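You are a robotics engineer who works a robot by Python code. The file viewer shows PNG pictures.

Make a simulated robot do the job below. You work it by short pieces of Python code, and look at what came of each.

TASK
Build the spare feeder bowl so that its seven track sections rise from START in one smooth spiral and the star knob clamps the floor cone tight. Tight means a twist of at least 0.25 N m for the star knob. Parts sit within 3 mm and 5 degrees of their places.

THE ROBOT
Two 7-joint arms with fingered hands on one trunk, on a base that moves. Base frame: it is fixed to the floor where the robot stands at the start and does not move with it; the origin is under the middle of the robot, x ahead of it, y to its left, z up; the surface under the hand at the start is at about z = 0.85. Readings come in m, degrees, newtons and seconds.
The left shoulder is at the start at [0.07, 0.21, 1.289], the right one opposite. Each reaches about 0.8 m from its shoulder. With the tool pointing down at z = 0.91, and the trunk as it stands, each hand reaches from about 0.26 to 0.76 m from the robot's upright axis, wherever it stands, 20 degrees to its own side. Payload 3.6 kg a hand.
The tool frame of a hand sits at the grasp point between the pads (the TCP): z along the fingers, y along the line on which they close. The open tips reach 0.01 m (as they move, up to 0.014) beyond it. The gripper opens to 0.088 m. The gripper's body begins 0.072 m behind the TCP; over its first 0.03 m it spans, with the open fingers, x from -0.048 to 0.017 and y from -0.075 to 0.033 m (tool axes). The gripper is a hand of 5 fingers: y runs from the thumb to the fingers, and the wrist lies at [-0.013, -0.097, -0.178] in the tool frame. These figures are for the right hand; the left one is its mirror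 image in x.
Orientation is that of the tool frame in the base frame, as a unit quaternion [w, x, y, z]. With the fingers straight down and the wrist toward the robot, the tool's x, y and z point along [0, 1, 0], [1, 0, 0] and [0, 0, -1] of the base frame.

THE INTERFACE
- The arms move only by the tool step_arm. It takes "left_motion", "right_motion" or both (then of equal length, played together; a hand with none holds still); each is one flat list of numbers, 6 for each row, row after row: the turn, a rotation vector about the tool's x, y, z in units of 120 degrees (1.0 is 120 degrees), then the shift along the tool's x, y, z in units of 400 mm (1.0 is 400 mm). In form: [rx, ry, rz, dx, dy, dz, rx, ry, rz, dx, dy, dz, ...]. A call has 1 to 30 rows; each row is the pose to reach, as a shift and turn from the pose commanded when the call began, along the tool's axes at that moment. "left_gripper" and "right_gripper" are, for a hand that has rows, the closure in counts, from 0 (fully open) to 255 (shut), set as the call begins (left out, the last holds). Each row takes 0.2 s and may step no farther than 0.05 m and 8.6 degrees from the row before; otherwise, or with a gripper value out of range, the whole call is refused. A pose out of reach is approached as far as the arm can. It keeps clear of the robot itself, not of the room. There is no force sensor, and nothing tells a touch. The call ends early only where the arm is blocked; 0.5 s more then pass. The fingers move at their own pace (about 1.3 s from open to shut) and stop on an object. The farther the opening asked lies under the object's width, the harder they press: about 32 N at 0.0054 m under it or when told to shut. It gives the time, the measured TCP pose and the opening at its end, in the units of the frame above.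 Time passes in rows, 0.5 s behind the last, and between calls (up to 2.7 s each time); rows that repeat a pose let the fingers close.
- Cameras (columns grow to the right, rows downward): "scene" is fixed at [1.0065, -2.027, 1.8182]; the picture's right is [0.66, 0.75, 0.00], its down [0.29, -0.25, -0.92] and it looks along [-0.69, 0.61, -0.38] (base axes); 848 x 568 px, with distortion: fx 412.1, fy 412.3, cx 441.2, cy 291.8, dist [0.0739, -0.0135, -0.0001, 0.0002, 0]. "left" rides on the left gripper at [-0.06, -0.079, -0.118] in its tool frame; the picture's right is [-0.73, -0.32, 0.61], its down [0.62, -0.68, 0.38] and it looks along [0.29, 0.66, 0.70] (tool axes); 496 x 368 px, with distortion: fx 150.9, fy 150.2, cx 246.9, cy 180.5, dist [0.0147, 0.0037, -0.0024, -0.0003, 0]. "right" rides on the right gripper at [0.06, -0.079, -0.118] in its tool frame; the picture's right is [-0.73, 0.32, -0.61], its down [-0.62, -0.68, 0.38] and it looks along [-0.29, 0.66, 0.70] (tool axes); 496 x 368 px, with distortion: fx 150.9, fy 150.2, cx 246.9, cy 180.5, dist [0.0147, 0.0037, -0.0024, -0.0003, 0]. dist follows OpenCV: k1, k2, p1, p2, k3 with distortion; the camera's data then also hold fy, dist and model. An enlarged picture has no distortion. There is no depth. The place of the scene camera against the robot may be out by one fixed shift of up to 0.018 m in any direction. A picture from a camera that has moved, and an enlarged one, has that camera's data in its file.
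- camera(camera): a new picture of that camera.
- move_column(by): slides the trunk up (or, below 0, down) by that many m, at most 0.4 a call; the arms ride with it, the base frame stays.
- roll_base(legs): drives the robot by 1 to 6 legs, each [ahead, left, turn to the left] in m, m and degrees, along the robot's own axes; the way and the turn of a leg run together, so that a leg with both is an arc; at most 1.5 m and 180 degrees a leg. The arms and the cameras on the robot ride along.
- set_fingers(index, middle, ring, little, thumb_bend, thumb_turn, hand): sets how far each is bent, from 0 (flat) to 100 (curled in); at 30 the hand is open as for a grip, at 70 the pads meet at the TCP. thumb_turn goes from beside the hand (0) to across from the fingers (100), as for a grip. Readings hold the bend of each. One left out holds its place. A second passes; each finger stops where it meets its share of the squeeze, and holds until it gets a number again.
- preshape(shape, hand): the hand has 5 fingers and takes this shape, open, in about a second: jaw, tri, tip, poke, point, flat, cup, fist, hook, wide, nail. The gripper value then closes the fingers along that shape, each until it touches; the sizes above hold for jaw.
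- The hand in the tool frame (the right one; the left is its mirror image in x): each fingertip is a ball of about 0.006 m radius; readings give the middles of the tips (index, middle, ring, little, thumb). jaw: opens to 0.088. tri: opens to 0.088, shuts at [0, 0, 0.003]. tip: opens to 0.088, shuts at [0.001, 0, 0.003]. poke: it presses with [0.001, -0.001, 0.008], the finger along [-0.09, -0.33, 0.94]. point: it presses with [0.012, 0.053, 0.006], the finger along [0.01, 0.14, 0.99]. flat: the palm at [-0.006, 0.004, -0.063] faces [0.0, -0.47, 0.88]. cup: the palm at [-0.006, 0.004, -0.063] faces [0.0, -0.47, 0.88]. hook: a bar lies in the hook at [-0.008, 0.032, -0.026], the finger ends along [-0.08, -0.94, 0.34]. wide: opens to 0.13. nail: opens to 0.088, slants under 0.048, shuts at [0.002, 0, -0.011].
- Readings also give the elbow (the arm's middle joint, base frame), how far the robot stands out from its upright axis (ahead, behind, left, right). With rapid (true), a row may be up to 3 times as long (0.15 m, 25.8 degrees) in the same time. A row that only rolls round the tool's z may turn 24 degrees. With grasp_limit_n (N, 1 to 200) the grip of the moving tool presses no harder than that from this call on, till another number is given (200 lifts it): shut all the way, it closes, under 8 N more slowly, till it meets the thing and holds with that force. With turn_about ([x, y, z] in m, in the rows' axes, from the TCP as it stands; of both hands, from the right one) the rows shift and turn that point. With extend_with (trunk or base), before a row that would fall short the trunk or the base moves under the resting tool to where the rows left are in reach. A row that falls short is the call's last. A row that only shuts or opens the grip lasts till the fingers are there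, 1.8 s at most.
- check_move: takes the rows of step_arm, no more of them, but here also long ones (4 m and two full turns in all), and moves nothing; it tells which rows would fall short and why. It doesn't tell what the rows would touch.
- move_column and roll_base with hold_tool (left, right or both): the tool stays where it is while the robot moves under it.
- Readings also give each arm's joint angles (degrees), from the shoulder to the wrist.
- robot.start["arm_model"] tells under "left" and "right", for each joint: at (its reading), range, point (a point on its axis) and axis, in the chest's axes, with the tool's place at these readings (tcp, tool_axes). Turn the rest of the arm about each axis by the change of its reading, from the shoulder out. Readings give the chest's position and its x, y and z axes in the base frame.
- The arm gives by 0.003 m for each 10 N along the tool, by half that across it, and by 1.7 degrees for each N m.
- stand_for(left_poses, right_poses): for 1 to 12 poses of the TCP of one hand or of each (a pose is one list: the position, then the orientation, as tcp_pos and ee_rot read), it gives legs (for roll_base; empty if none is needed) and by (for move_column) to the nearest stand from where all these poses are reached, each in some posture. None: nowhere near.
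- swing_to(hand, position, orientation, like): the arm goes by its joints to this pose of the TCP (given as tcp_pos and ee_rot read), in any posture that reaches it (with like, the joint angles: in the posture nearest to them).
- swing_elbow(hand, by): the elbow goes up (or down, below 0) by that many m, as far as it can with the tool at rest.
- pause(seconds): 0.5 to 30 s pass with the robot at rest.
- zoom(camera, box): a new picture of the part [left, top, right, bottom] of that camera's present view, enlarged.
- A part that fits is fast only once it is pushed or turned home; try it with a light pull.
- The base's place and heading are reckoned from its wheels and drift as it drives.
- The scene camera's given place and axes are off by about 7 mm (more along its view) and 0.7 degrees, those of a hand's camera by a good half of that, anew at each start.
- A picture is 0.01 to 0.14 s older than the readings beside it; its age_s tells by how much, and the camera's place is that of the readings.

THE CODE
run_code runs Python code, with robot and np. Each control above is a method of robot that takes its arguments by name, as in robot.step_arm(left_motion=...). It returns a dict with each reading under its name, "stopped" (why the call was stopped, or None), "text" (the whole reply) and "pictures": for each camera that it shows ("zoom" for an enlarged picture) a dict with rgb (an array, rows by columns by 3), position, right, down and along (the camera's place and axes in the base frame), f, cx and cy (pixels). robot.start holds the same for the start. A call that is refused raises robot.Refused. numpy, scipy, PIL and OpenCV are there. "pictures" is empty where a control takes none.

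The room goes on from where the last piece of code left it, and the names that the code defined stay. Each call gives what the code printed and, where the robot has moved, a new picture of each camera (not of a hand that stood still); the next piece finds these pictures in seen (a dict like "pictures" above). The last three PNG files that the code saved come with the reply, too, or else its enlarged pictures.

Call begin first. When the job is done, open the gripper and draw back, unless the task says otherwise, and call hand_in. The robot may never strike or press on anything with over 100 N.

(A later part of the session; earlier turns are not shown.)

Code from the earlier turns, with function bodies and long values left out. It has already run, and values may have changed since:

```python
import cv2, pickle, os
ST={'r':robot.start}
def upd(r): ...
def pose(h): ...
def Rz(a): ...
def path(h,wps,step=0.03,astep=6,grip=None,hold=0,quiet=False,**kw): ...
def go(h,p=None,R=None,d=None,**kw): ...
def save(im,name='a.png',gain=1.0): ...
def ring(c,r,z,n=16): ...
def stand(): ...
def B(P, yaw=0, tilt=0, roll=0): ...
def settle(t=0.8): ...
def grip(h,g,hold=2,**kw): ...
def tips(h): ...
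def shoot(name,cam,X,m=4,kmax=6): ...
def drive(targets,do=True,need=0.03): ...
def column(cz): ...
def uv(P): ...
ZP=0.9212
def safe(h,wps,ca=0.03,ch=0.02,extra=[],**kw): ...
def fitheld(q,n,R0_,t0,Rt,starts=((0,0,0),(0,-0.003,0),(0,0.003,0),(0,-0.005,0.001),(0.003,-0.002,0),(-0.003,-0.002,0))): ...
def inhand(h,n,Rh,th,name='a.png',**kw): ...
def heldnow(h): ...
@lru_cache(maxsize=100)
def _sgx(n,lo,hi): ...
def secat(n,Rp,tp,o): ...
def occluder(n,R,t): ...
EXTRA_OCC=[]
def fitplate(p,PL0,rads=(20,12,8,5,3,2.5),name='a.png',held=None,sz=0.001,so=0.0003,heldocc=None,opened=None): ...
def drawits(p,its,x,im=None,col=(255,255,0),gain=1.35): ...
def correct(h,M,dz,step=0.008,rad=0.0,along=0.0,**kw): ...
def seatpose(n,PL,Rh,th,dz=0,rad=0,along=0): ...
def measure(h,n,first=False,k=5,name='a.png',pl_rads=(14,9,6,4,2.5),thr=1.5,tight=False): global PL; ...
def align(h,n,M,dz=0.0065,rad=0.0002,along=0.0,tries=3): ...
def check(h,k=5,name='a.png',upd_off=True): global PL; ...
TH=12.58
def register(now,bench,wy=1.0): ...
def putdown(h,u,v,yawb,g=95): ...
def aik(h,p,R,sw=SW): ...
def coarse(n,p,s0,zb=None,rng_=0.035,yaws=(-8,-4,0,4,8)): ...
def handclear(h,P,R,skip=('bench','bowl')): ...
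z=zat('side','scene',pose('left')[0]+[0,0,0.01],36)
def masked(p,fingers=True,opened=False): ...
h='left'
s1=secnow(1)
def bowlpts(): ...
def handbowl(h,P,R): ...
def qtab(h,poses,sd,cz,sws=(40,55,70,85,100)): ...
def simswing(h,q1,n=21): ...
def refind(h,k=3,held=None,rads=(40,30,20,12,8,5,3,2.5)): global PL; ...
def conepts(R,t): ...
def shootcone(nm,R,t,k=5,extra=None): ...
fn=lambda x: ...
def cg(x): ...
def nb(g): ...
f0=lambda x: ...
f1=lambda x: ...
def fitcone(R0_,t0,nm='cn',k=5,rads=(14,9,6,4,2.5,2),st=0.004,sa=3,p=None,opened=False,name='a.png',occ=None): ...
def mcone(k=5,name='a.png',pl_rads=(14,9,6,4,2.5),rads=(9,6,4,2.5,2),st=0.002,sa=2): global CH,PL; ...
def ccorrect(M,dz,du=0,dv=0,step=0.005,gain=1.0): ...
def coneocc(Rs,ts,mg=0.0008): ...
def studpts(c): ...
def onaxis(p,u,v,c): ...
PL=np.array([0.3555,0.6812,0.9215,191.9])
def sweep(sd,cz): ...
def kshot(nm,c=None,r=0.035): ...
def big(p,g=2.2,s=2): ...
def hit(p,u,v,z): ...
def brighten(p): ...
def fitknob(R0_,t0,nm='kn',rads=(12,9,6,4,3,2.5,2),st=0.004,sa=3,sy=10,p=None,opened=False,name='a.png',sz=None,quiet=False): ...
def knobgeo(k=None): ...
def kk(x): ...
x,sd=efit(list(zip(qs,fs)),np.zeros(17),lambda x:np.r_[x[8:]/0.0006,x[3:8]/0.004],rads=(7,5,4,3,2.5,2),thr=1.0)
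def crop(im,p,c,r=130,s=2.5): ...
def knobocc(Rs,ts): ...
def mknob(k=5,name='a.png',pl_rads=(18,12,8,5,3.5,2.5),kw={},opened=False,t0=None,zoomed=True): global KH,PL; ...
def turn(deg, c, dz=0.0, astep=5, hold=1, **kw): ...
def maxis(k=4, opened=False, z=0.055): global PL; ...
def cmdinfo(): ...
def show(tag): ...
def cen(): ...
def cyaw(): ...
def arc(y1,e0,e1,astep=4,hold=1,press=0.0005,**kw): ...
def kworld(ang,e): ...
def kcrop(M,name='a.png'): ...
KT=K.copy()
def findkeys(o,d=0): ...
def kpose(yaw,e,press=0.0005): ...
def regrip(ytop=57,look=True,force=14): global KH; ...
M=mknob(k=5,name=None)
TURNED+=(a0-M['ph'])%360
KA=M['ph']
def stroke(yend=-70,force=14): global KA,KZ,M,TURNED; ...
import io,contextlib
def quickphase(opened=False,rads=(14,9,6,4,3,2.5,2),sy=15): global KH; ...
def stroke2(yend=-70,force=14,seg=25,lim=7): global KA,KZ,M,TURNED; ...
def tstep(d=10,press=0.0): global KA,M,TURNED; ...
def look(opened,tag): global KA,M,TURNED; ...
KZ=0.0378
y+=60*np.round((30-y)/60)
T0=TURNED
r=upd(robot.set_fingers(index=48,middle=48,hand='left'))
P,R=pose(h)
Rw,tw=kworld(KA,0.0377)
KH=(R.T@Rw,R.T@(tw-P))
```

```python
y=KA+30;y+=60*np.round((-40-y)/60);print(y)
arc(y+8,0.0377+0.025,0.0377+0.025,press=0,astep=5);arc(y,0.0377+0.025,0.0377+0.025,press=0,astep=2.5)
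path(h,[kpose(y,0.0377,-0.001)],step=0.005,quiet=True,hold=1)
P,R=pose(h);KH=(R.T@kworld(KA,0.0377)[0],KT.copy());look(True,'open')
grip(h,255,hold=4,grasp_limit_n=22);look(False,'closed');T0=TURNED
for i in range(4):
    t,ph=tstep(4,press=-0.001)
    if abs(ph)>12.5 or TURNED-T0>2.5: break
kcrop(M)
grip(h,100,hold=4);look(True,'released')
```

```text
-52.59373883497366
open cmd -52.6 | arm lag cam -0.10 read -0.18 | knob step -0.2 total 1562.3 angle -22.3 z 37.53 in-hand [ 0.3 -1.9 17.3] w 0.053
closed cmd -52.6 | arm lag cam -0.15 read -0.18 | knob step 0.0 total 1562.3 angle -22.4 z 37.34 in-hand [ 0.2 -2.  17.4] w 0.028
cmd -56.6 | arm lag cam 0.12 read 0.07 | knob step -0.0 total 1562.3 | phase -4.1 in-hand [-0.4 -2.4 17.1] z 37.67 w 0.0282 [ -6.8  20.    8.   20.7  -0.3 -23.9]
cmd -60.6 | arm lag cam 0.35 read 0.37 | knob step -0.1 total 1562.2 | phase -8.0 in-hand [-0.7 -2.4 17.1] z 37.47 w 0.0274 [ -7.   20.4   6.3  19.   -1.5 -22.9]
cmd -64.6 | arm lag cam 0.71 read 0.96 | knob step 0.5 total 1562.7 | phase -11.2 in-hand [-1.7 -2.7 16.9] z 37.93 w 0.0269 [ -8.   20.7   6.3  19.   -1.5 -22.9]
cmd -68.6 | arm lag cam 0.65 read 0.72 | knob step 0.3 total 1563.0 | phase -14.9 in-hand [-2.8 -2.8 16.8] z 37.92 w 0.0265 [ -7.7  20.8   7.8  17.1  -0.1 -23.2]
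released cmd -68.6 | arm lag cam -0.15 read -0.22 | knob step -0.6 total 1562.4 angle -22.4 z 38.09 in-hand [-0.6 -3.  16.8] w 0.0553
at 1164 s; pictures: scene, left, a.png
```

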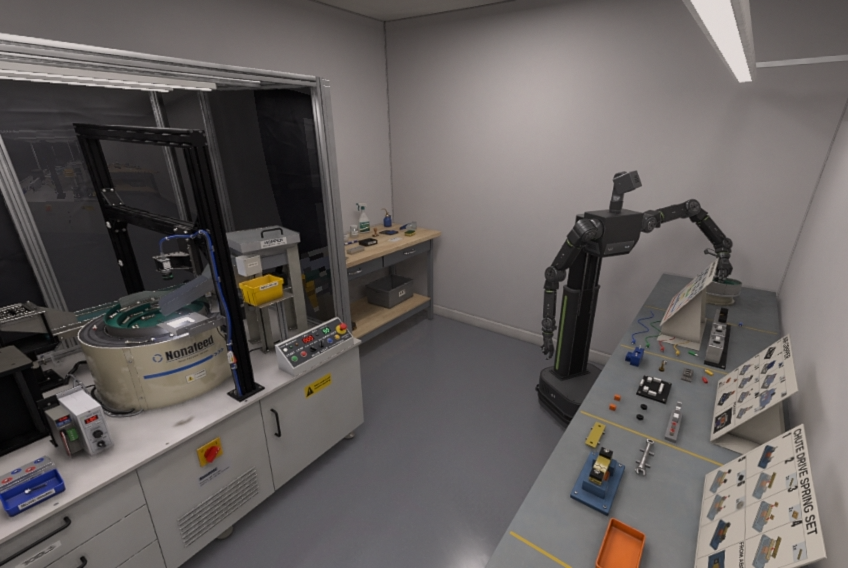

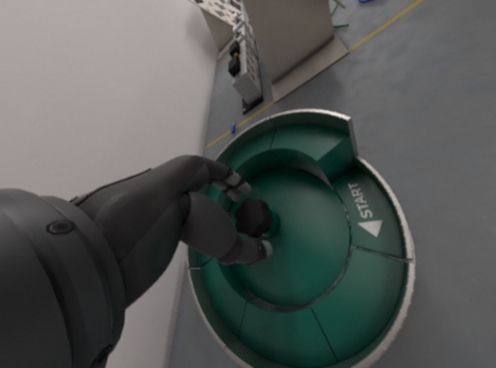

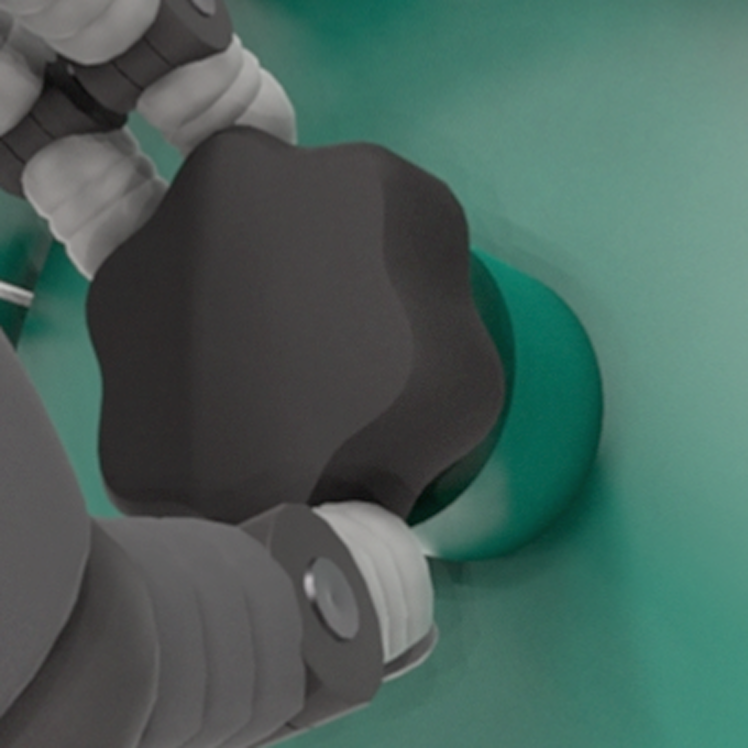

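```python
go(h,d=[0,0,0.10],step=0.012)
safe(h,[B([0.42,0.66,1.09],-40)],step=0.025)
EXTRA_OCC.clear();EXTRA_OCC.extend([coneocc(np.eye(3),PL[:3].copy(),0.002),knobocc(np.eye(3),PL[:3]+[0,0,0.0377])])
def fullshot(nm):
    settle(0.7);return shoot(nm,h,np.r_[ring(PL,0.125,ZP-0.01,36),ring(PL,0.115,ZP+0.08,36)],m=2,kmax=6)
p1=fullshot('f1');x,_=fitplate(p1,PL,so=0.0006,name=None);save(p1,'a.png',1.4)
safe(h,[B([0.37,0.70,1.09],25)],step=0.025,astep=6)
p2=fullshot('f2');x,_=fitplate(p2,PL,so=0.0006,name=None);save(p2,'b.png',1.4)
```

```text
left at [0.3577 0.6779 1.0773] err mm [-2.  -3.8 -0.4] deg [ 0.14 -0.08 -0.22] w 0.0553
rows 4 unreach [] sw 8..14 end 8 min margin 10 arm clear 0.183 self 0.261 hand (0.183, 0, 'left')
left at [0.2671 0.717  1.0879] err mm [-1.2 -2.5 -2.1] deg [ 0.12 -0.2   0.09] w 0.0553
   sw (np.float64(18.0), np.float64(13.818773971855336)) [('left', 0.181, [0.35, 0.73, 1.27]), ('leg', 0.292, [0.42, 0.66, 1.07])]
  edges [(5, 27), (91, 96), (72, 72), (72, 72), (110, 117), (14, 72), (89, 96), (29, 72), (10, 72)] rms 0.40
plate [  0.3564   0.6816   0.9205 192.0333] tilt [-0.02  0.14] sd [0.13 0.13 0.25 0.24 0.07 0.07] {5: [0.5, 0.2, -0.1], 6: [0.0, -0.1, 0.2], 7: [0.7, -0.8, -0.0], 4: [0.4, 0.2, -1.2], 1: [0.5, 0.2, -0.3], 3: [0.4, 0.3, 0.2], 2: [0.4, -0.1, 0.2]}
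rows 9 unreach [] sw 18..18 end 18 min margin 3 arm clear 0.187 self 0.233 hand (0.187, 0, 'left')
left at [0.2084 0.7473 1.0888] err mm [-2.4 -0.5 -1.2] deg [-0.1  -0.21  0.11] w 0.0553
   sw (np.float64(39.0), np.float64(1.6326143055259763)) [('left', 0.199, [0.38, 0.72, 1.12]), ('leg', 0.268, [0.37, 0.7, 1.07])]
  edges [(9, 27), (84, 96), (72, 72), (72, 72), (124, 124), (72, 72), (86, 90), (72, 72), (72, 72)] rms 0.37
plate [  0.3564   0.6808   0.9219 191.652 ] tilt [-0.01  0.15] sd [0.07 0.08 0.14 0.22 0.05 0.06] {5: [0.5, 0.1, -0.1], 6: [0.1, -0.1, 0.2], 7: [0.7, -0.8, 0.1], 4: [0.4, 0.2, -1.1], 1: [0.4, 0.2, -0.3], 3: [0.2, 0.2, 0.4], 2: [0.4, -0.0, -0.1]}
at 1172 s; pictures: scene, left, a.png, b.png
```

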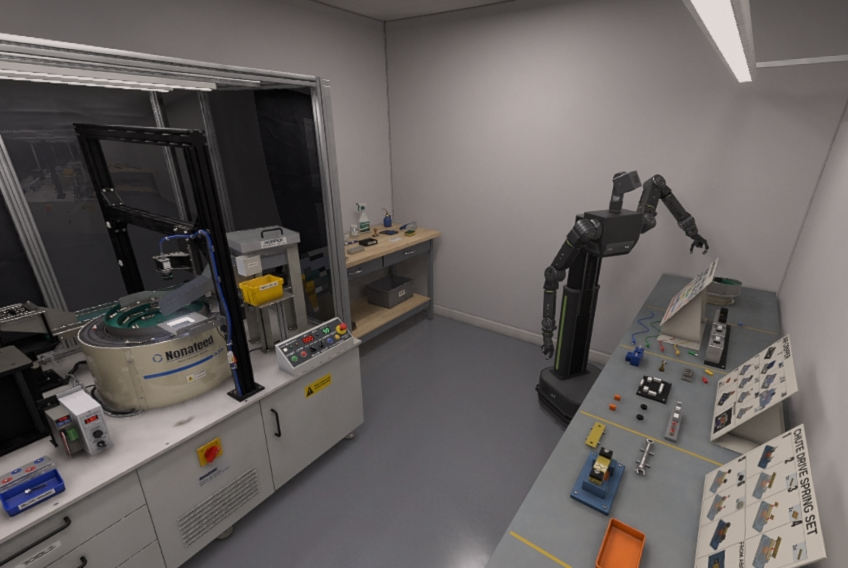

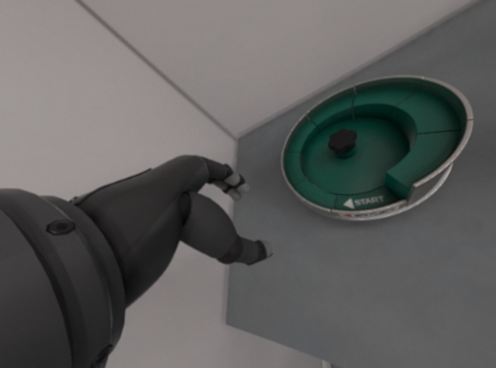

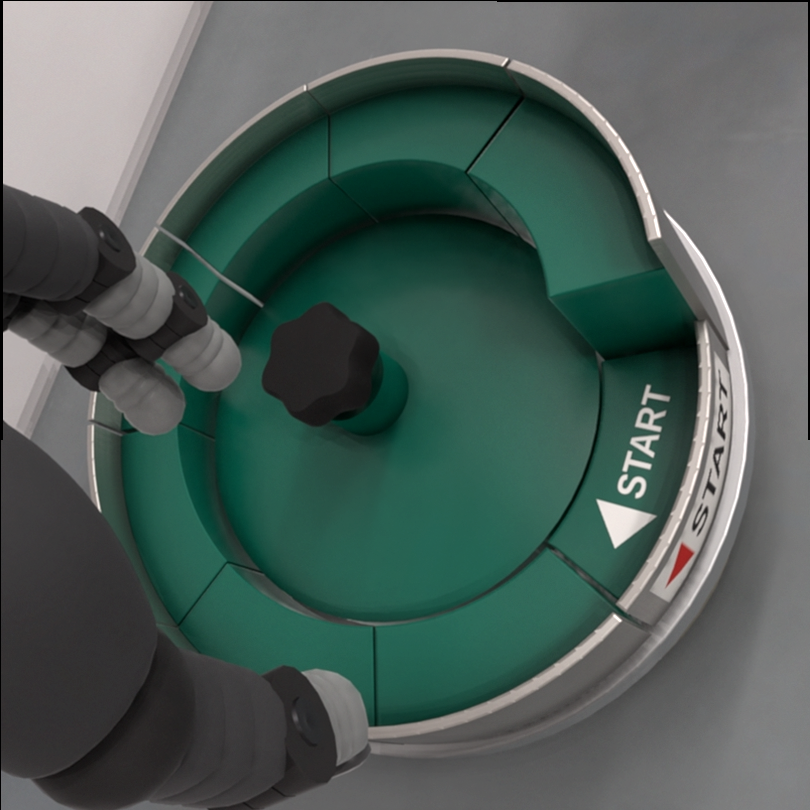

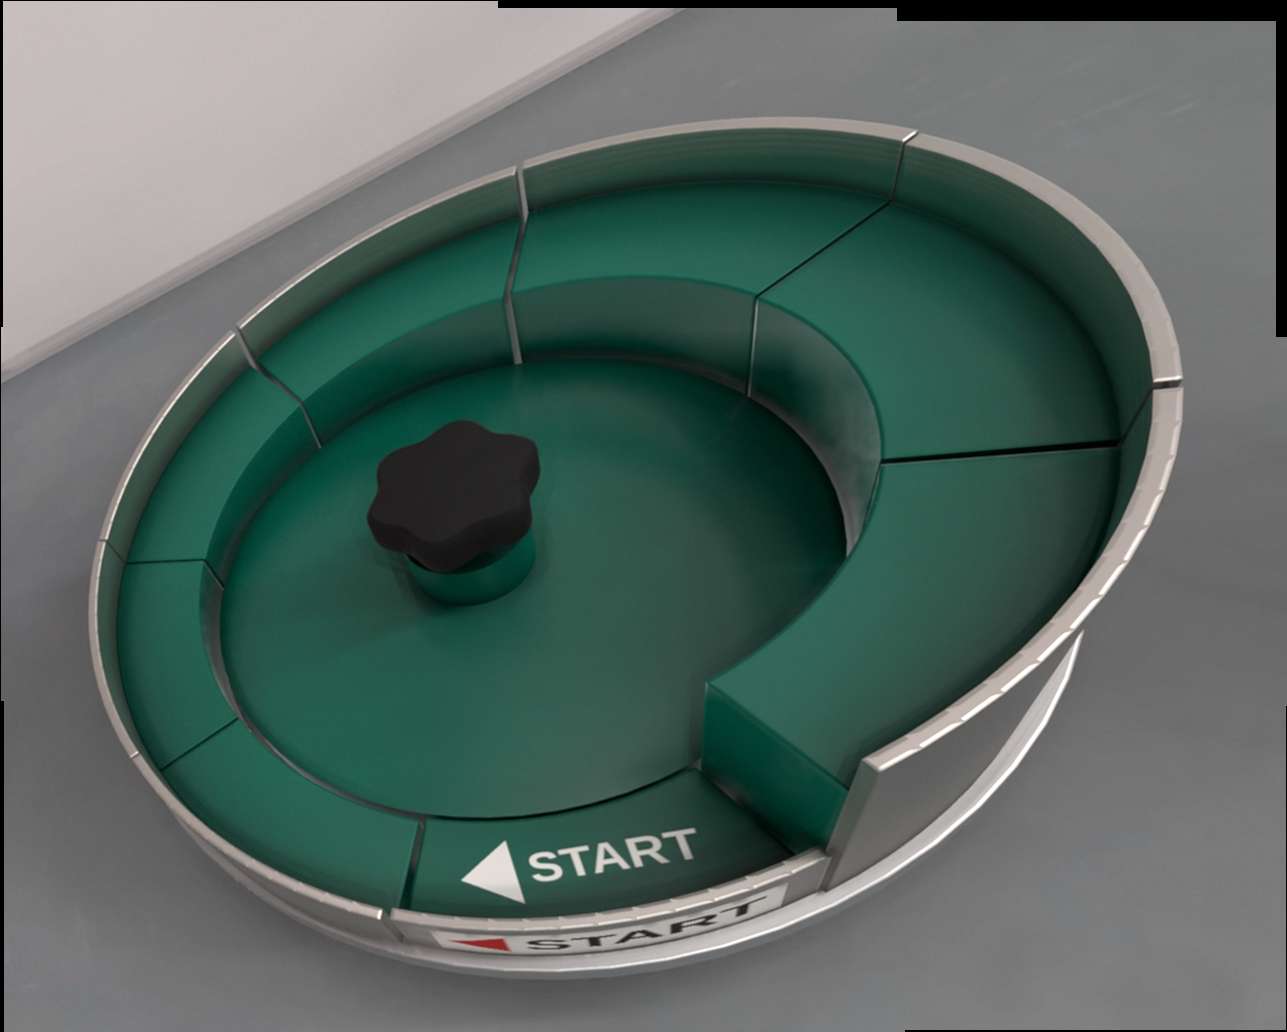

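```python
grip(h,0,hold=5,grasp_limit_n=200)
sd=stand()[0];drive([(sd[0]-0.17,sd[1]-0.03,sd[2])])
print(uv(pose('left')[0]),uv(pose('right')[0]),ST['r']['left_grip_width'],ST['r']['right_grip_width'])
z=robot.zoom(camera='scene',box=[590,240,830,460]);save(z['pictures']['zoom'],'a.png',1.3)
s0=robot.start['pictures']['scene']['rgb'];s1=robot.camera(camera='scene')['pictures']['scene']['rgb']
save(np.hstack([cv2.resize(s[240:568,560:848],None,fx=2.5,fy=2.5,interpolation=cv2.INTER_CUBIC) for s in (s0,s1)]),'b.png',1.2)
```

```text
legs [[-0.127, -0.117, 0.0]] least room (0.022, 'bowl', [0.37, 0.7, 1.07], [-0.08, 0.25, -32.72])
Traceback (most recent call last):
  File "code204", line 2, in <module>
    sd=stand()[0];drive([(sd[0]-0.17,sd[1]-0.03,sd[2])])
                  ~~~~~^^^^^^^^^^^^^^^^^^^^^^^^^^^^^^^^^
  File "code36", line 32, in drive
    assert worst[0]>need
           ^^^^^^^^^^^^^
AssertionError
at 1174 s; pictures: scene, left
```

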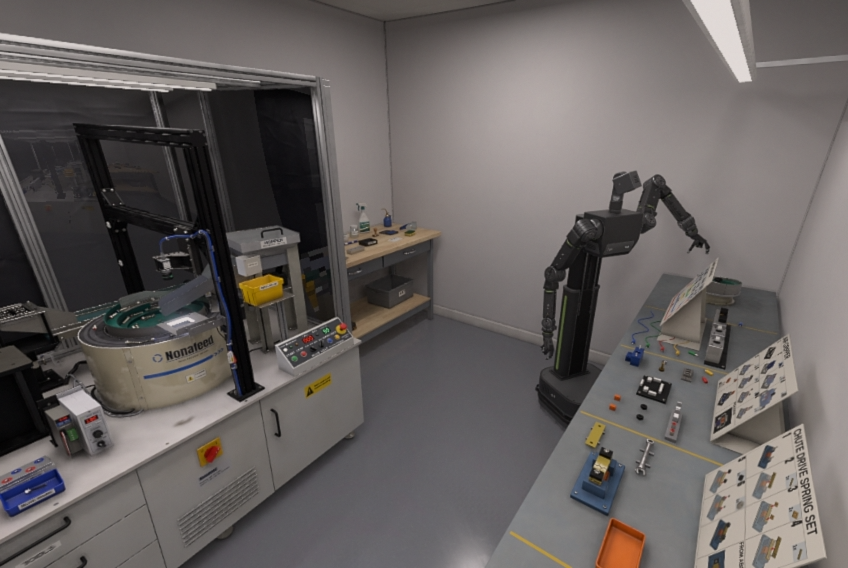

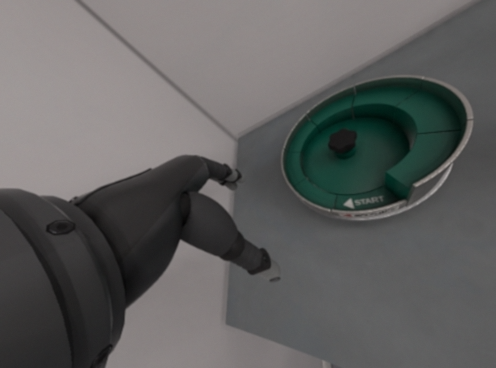

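```python
column(stand()[1]+0.04)
sd=stand()[0];drive([(sd[0]-0.17,sd[1]-0.03,sd[2])])
print(uv(pose('left')[0]),uv(pose('right')[0]),ST['r']['left_grip_width'],ST['r']['right_grip_width'])
s0=robot.start['pictures']['scene']['rgb'];s1=robot.camera(camera='scene')['pictures']['scene']['rgb']
save(np.hstack([cv2.resize(s[240:568,560:848],None,fx=2.5,fy=2.5,interpolation=cv2.INTER_CUBIC) for s in (s0,s1)]),'b.png',1.2)
p3=fullshot('f3');save(p3,'a.png',1.4)
```

```text
chest z 1.3324
legs [[-0.127, -0.117, 0.0]] least room (0.06, 'bowl', [0.37, 0.7, 1.11], [-0.08, 0.25, -32.72])
stand [ -0.244   0.217 -32.625] 1.332
[0.2009 0.6678 1.1297] [-0.419  -0.0574  0.566 ] 0.0867 0.0567
at 1179 s; pictures: scene, right, left, b.png, a.png
```

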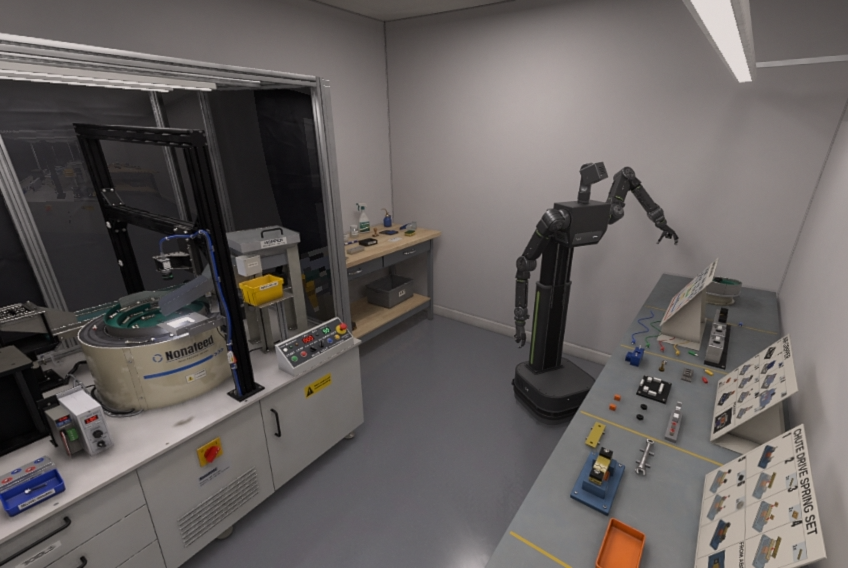

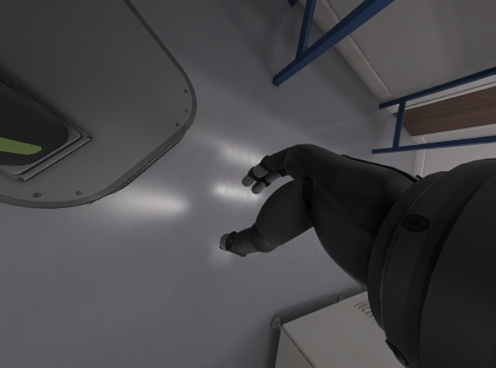

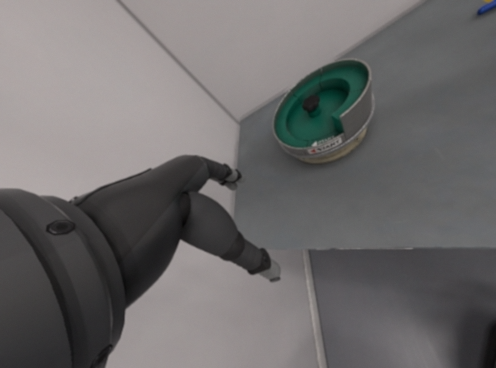

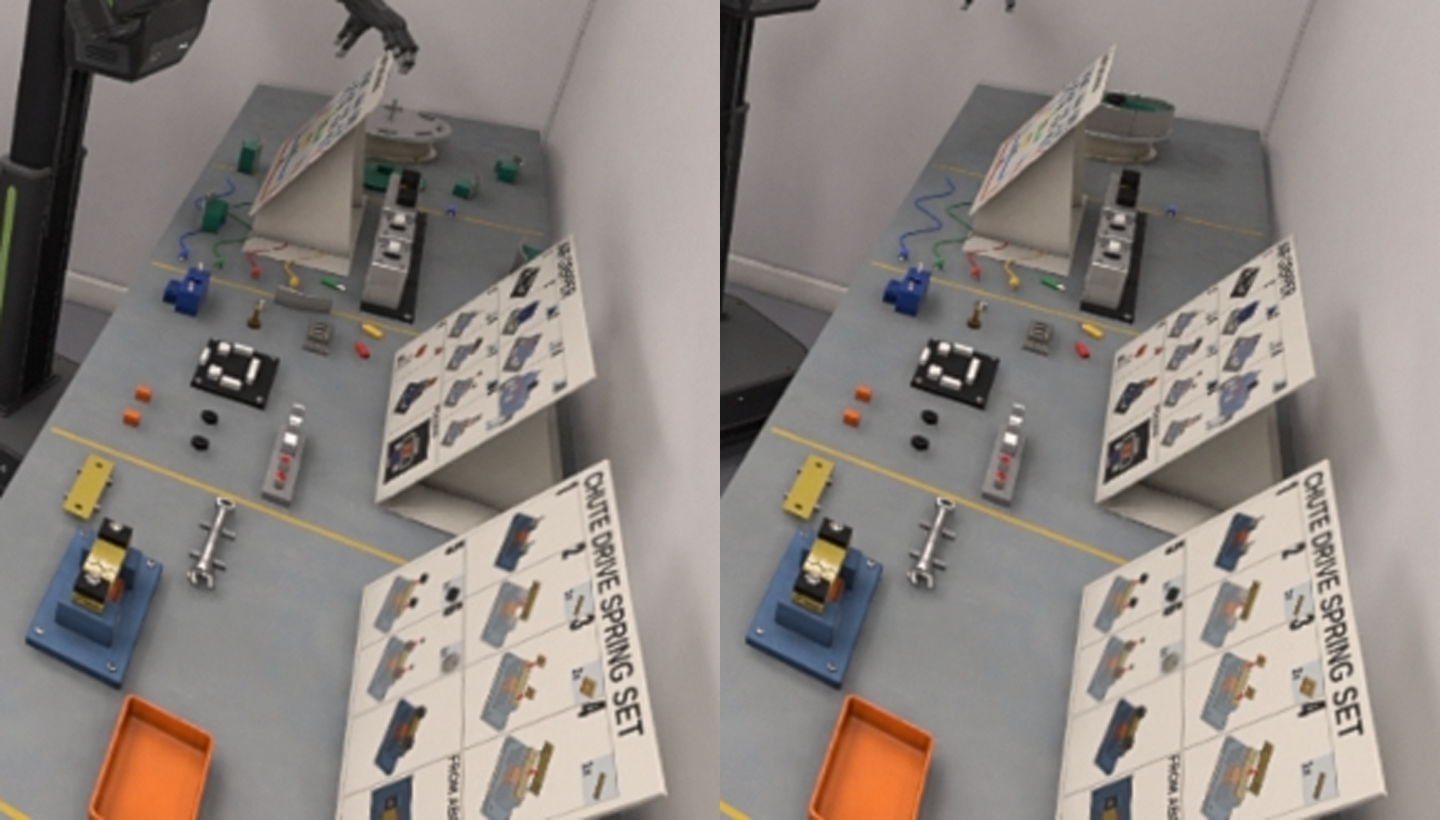

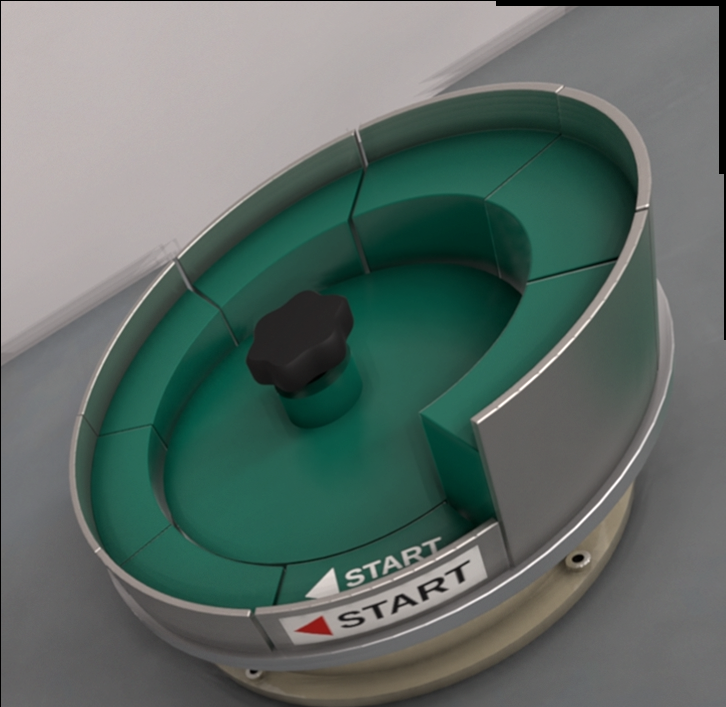

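Request:
hand_in()

```text
Handed in.
```

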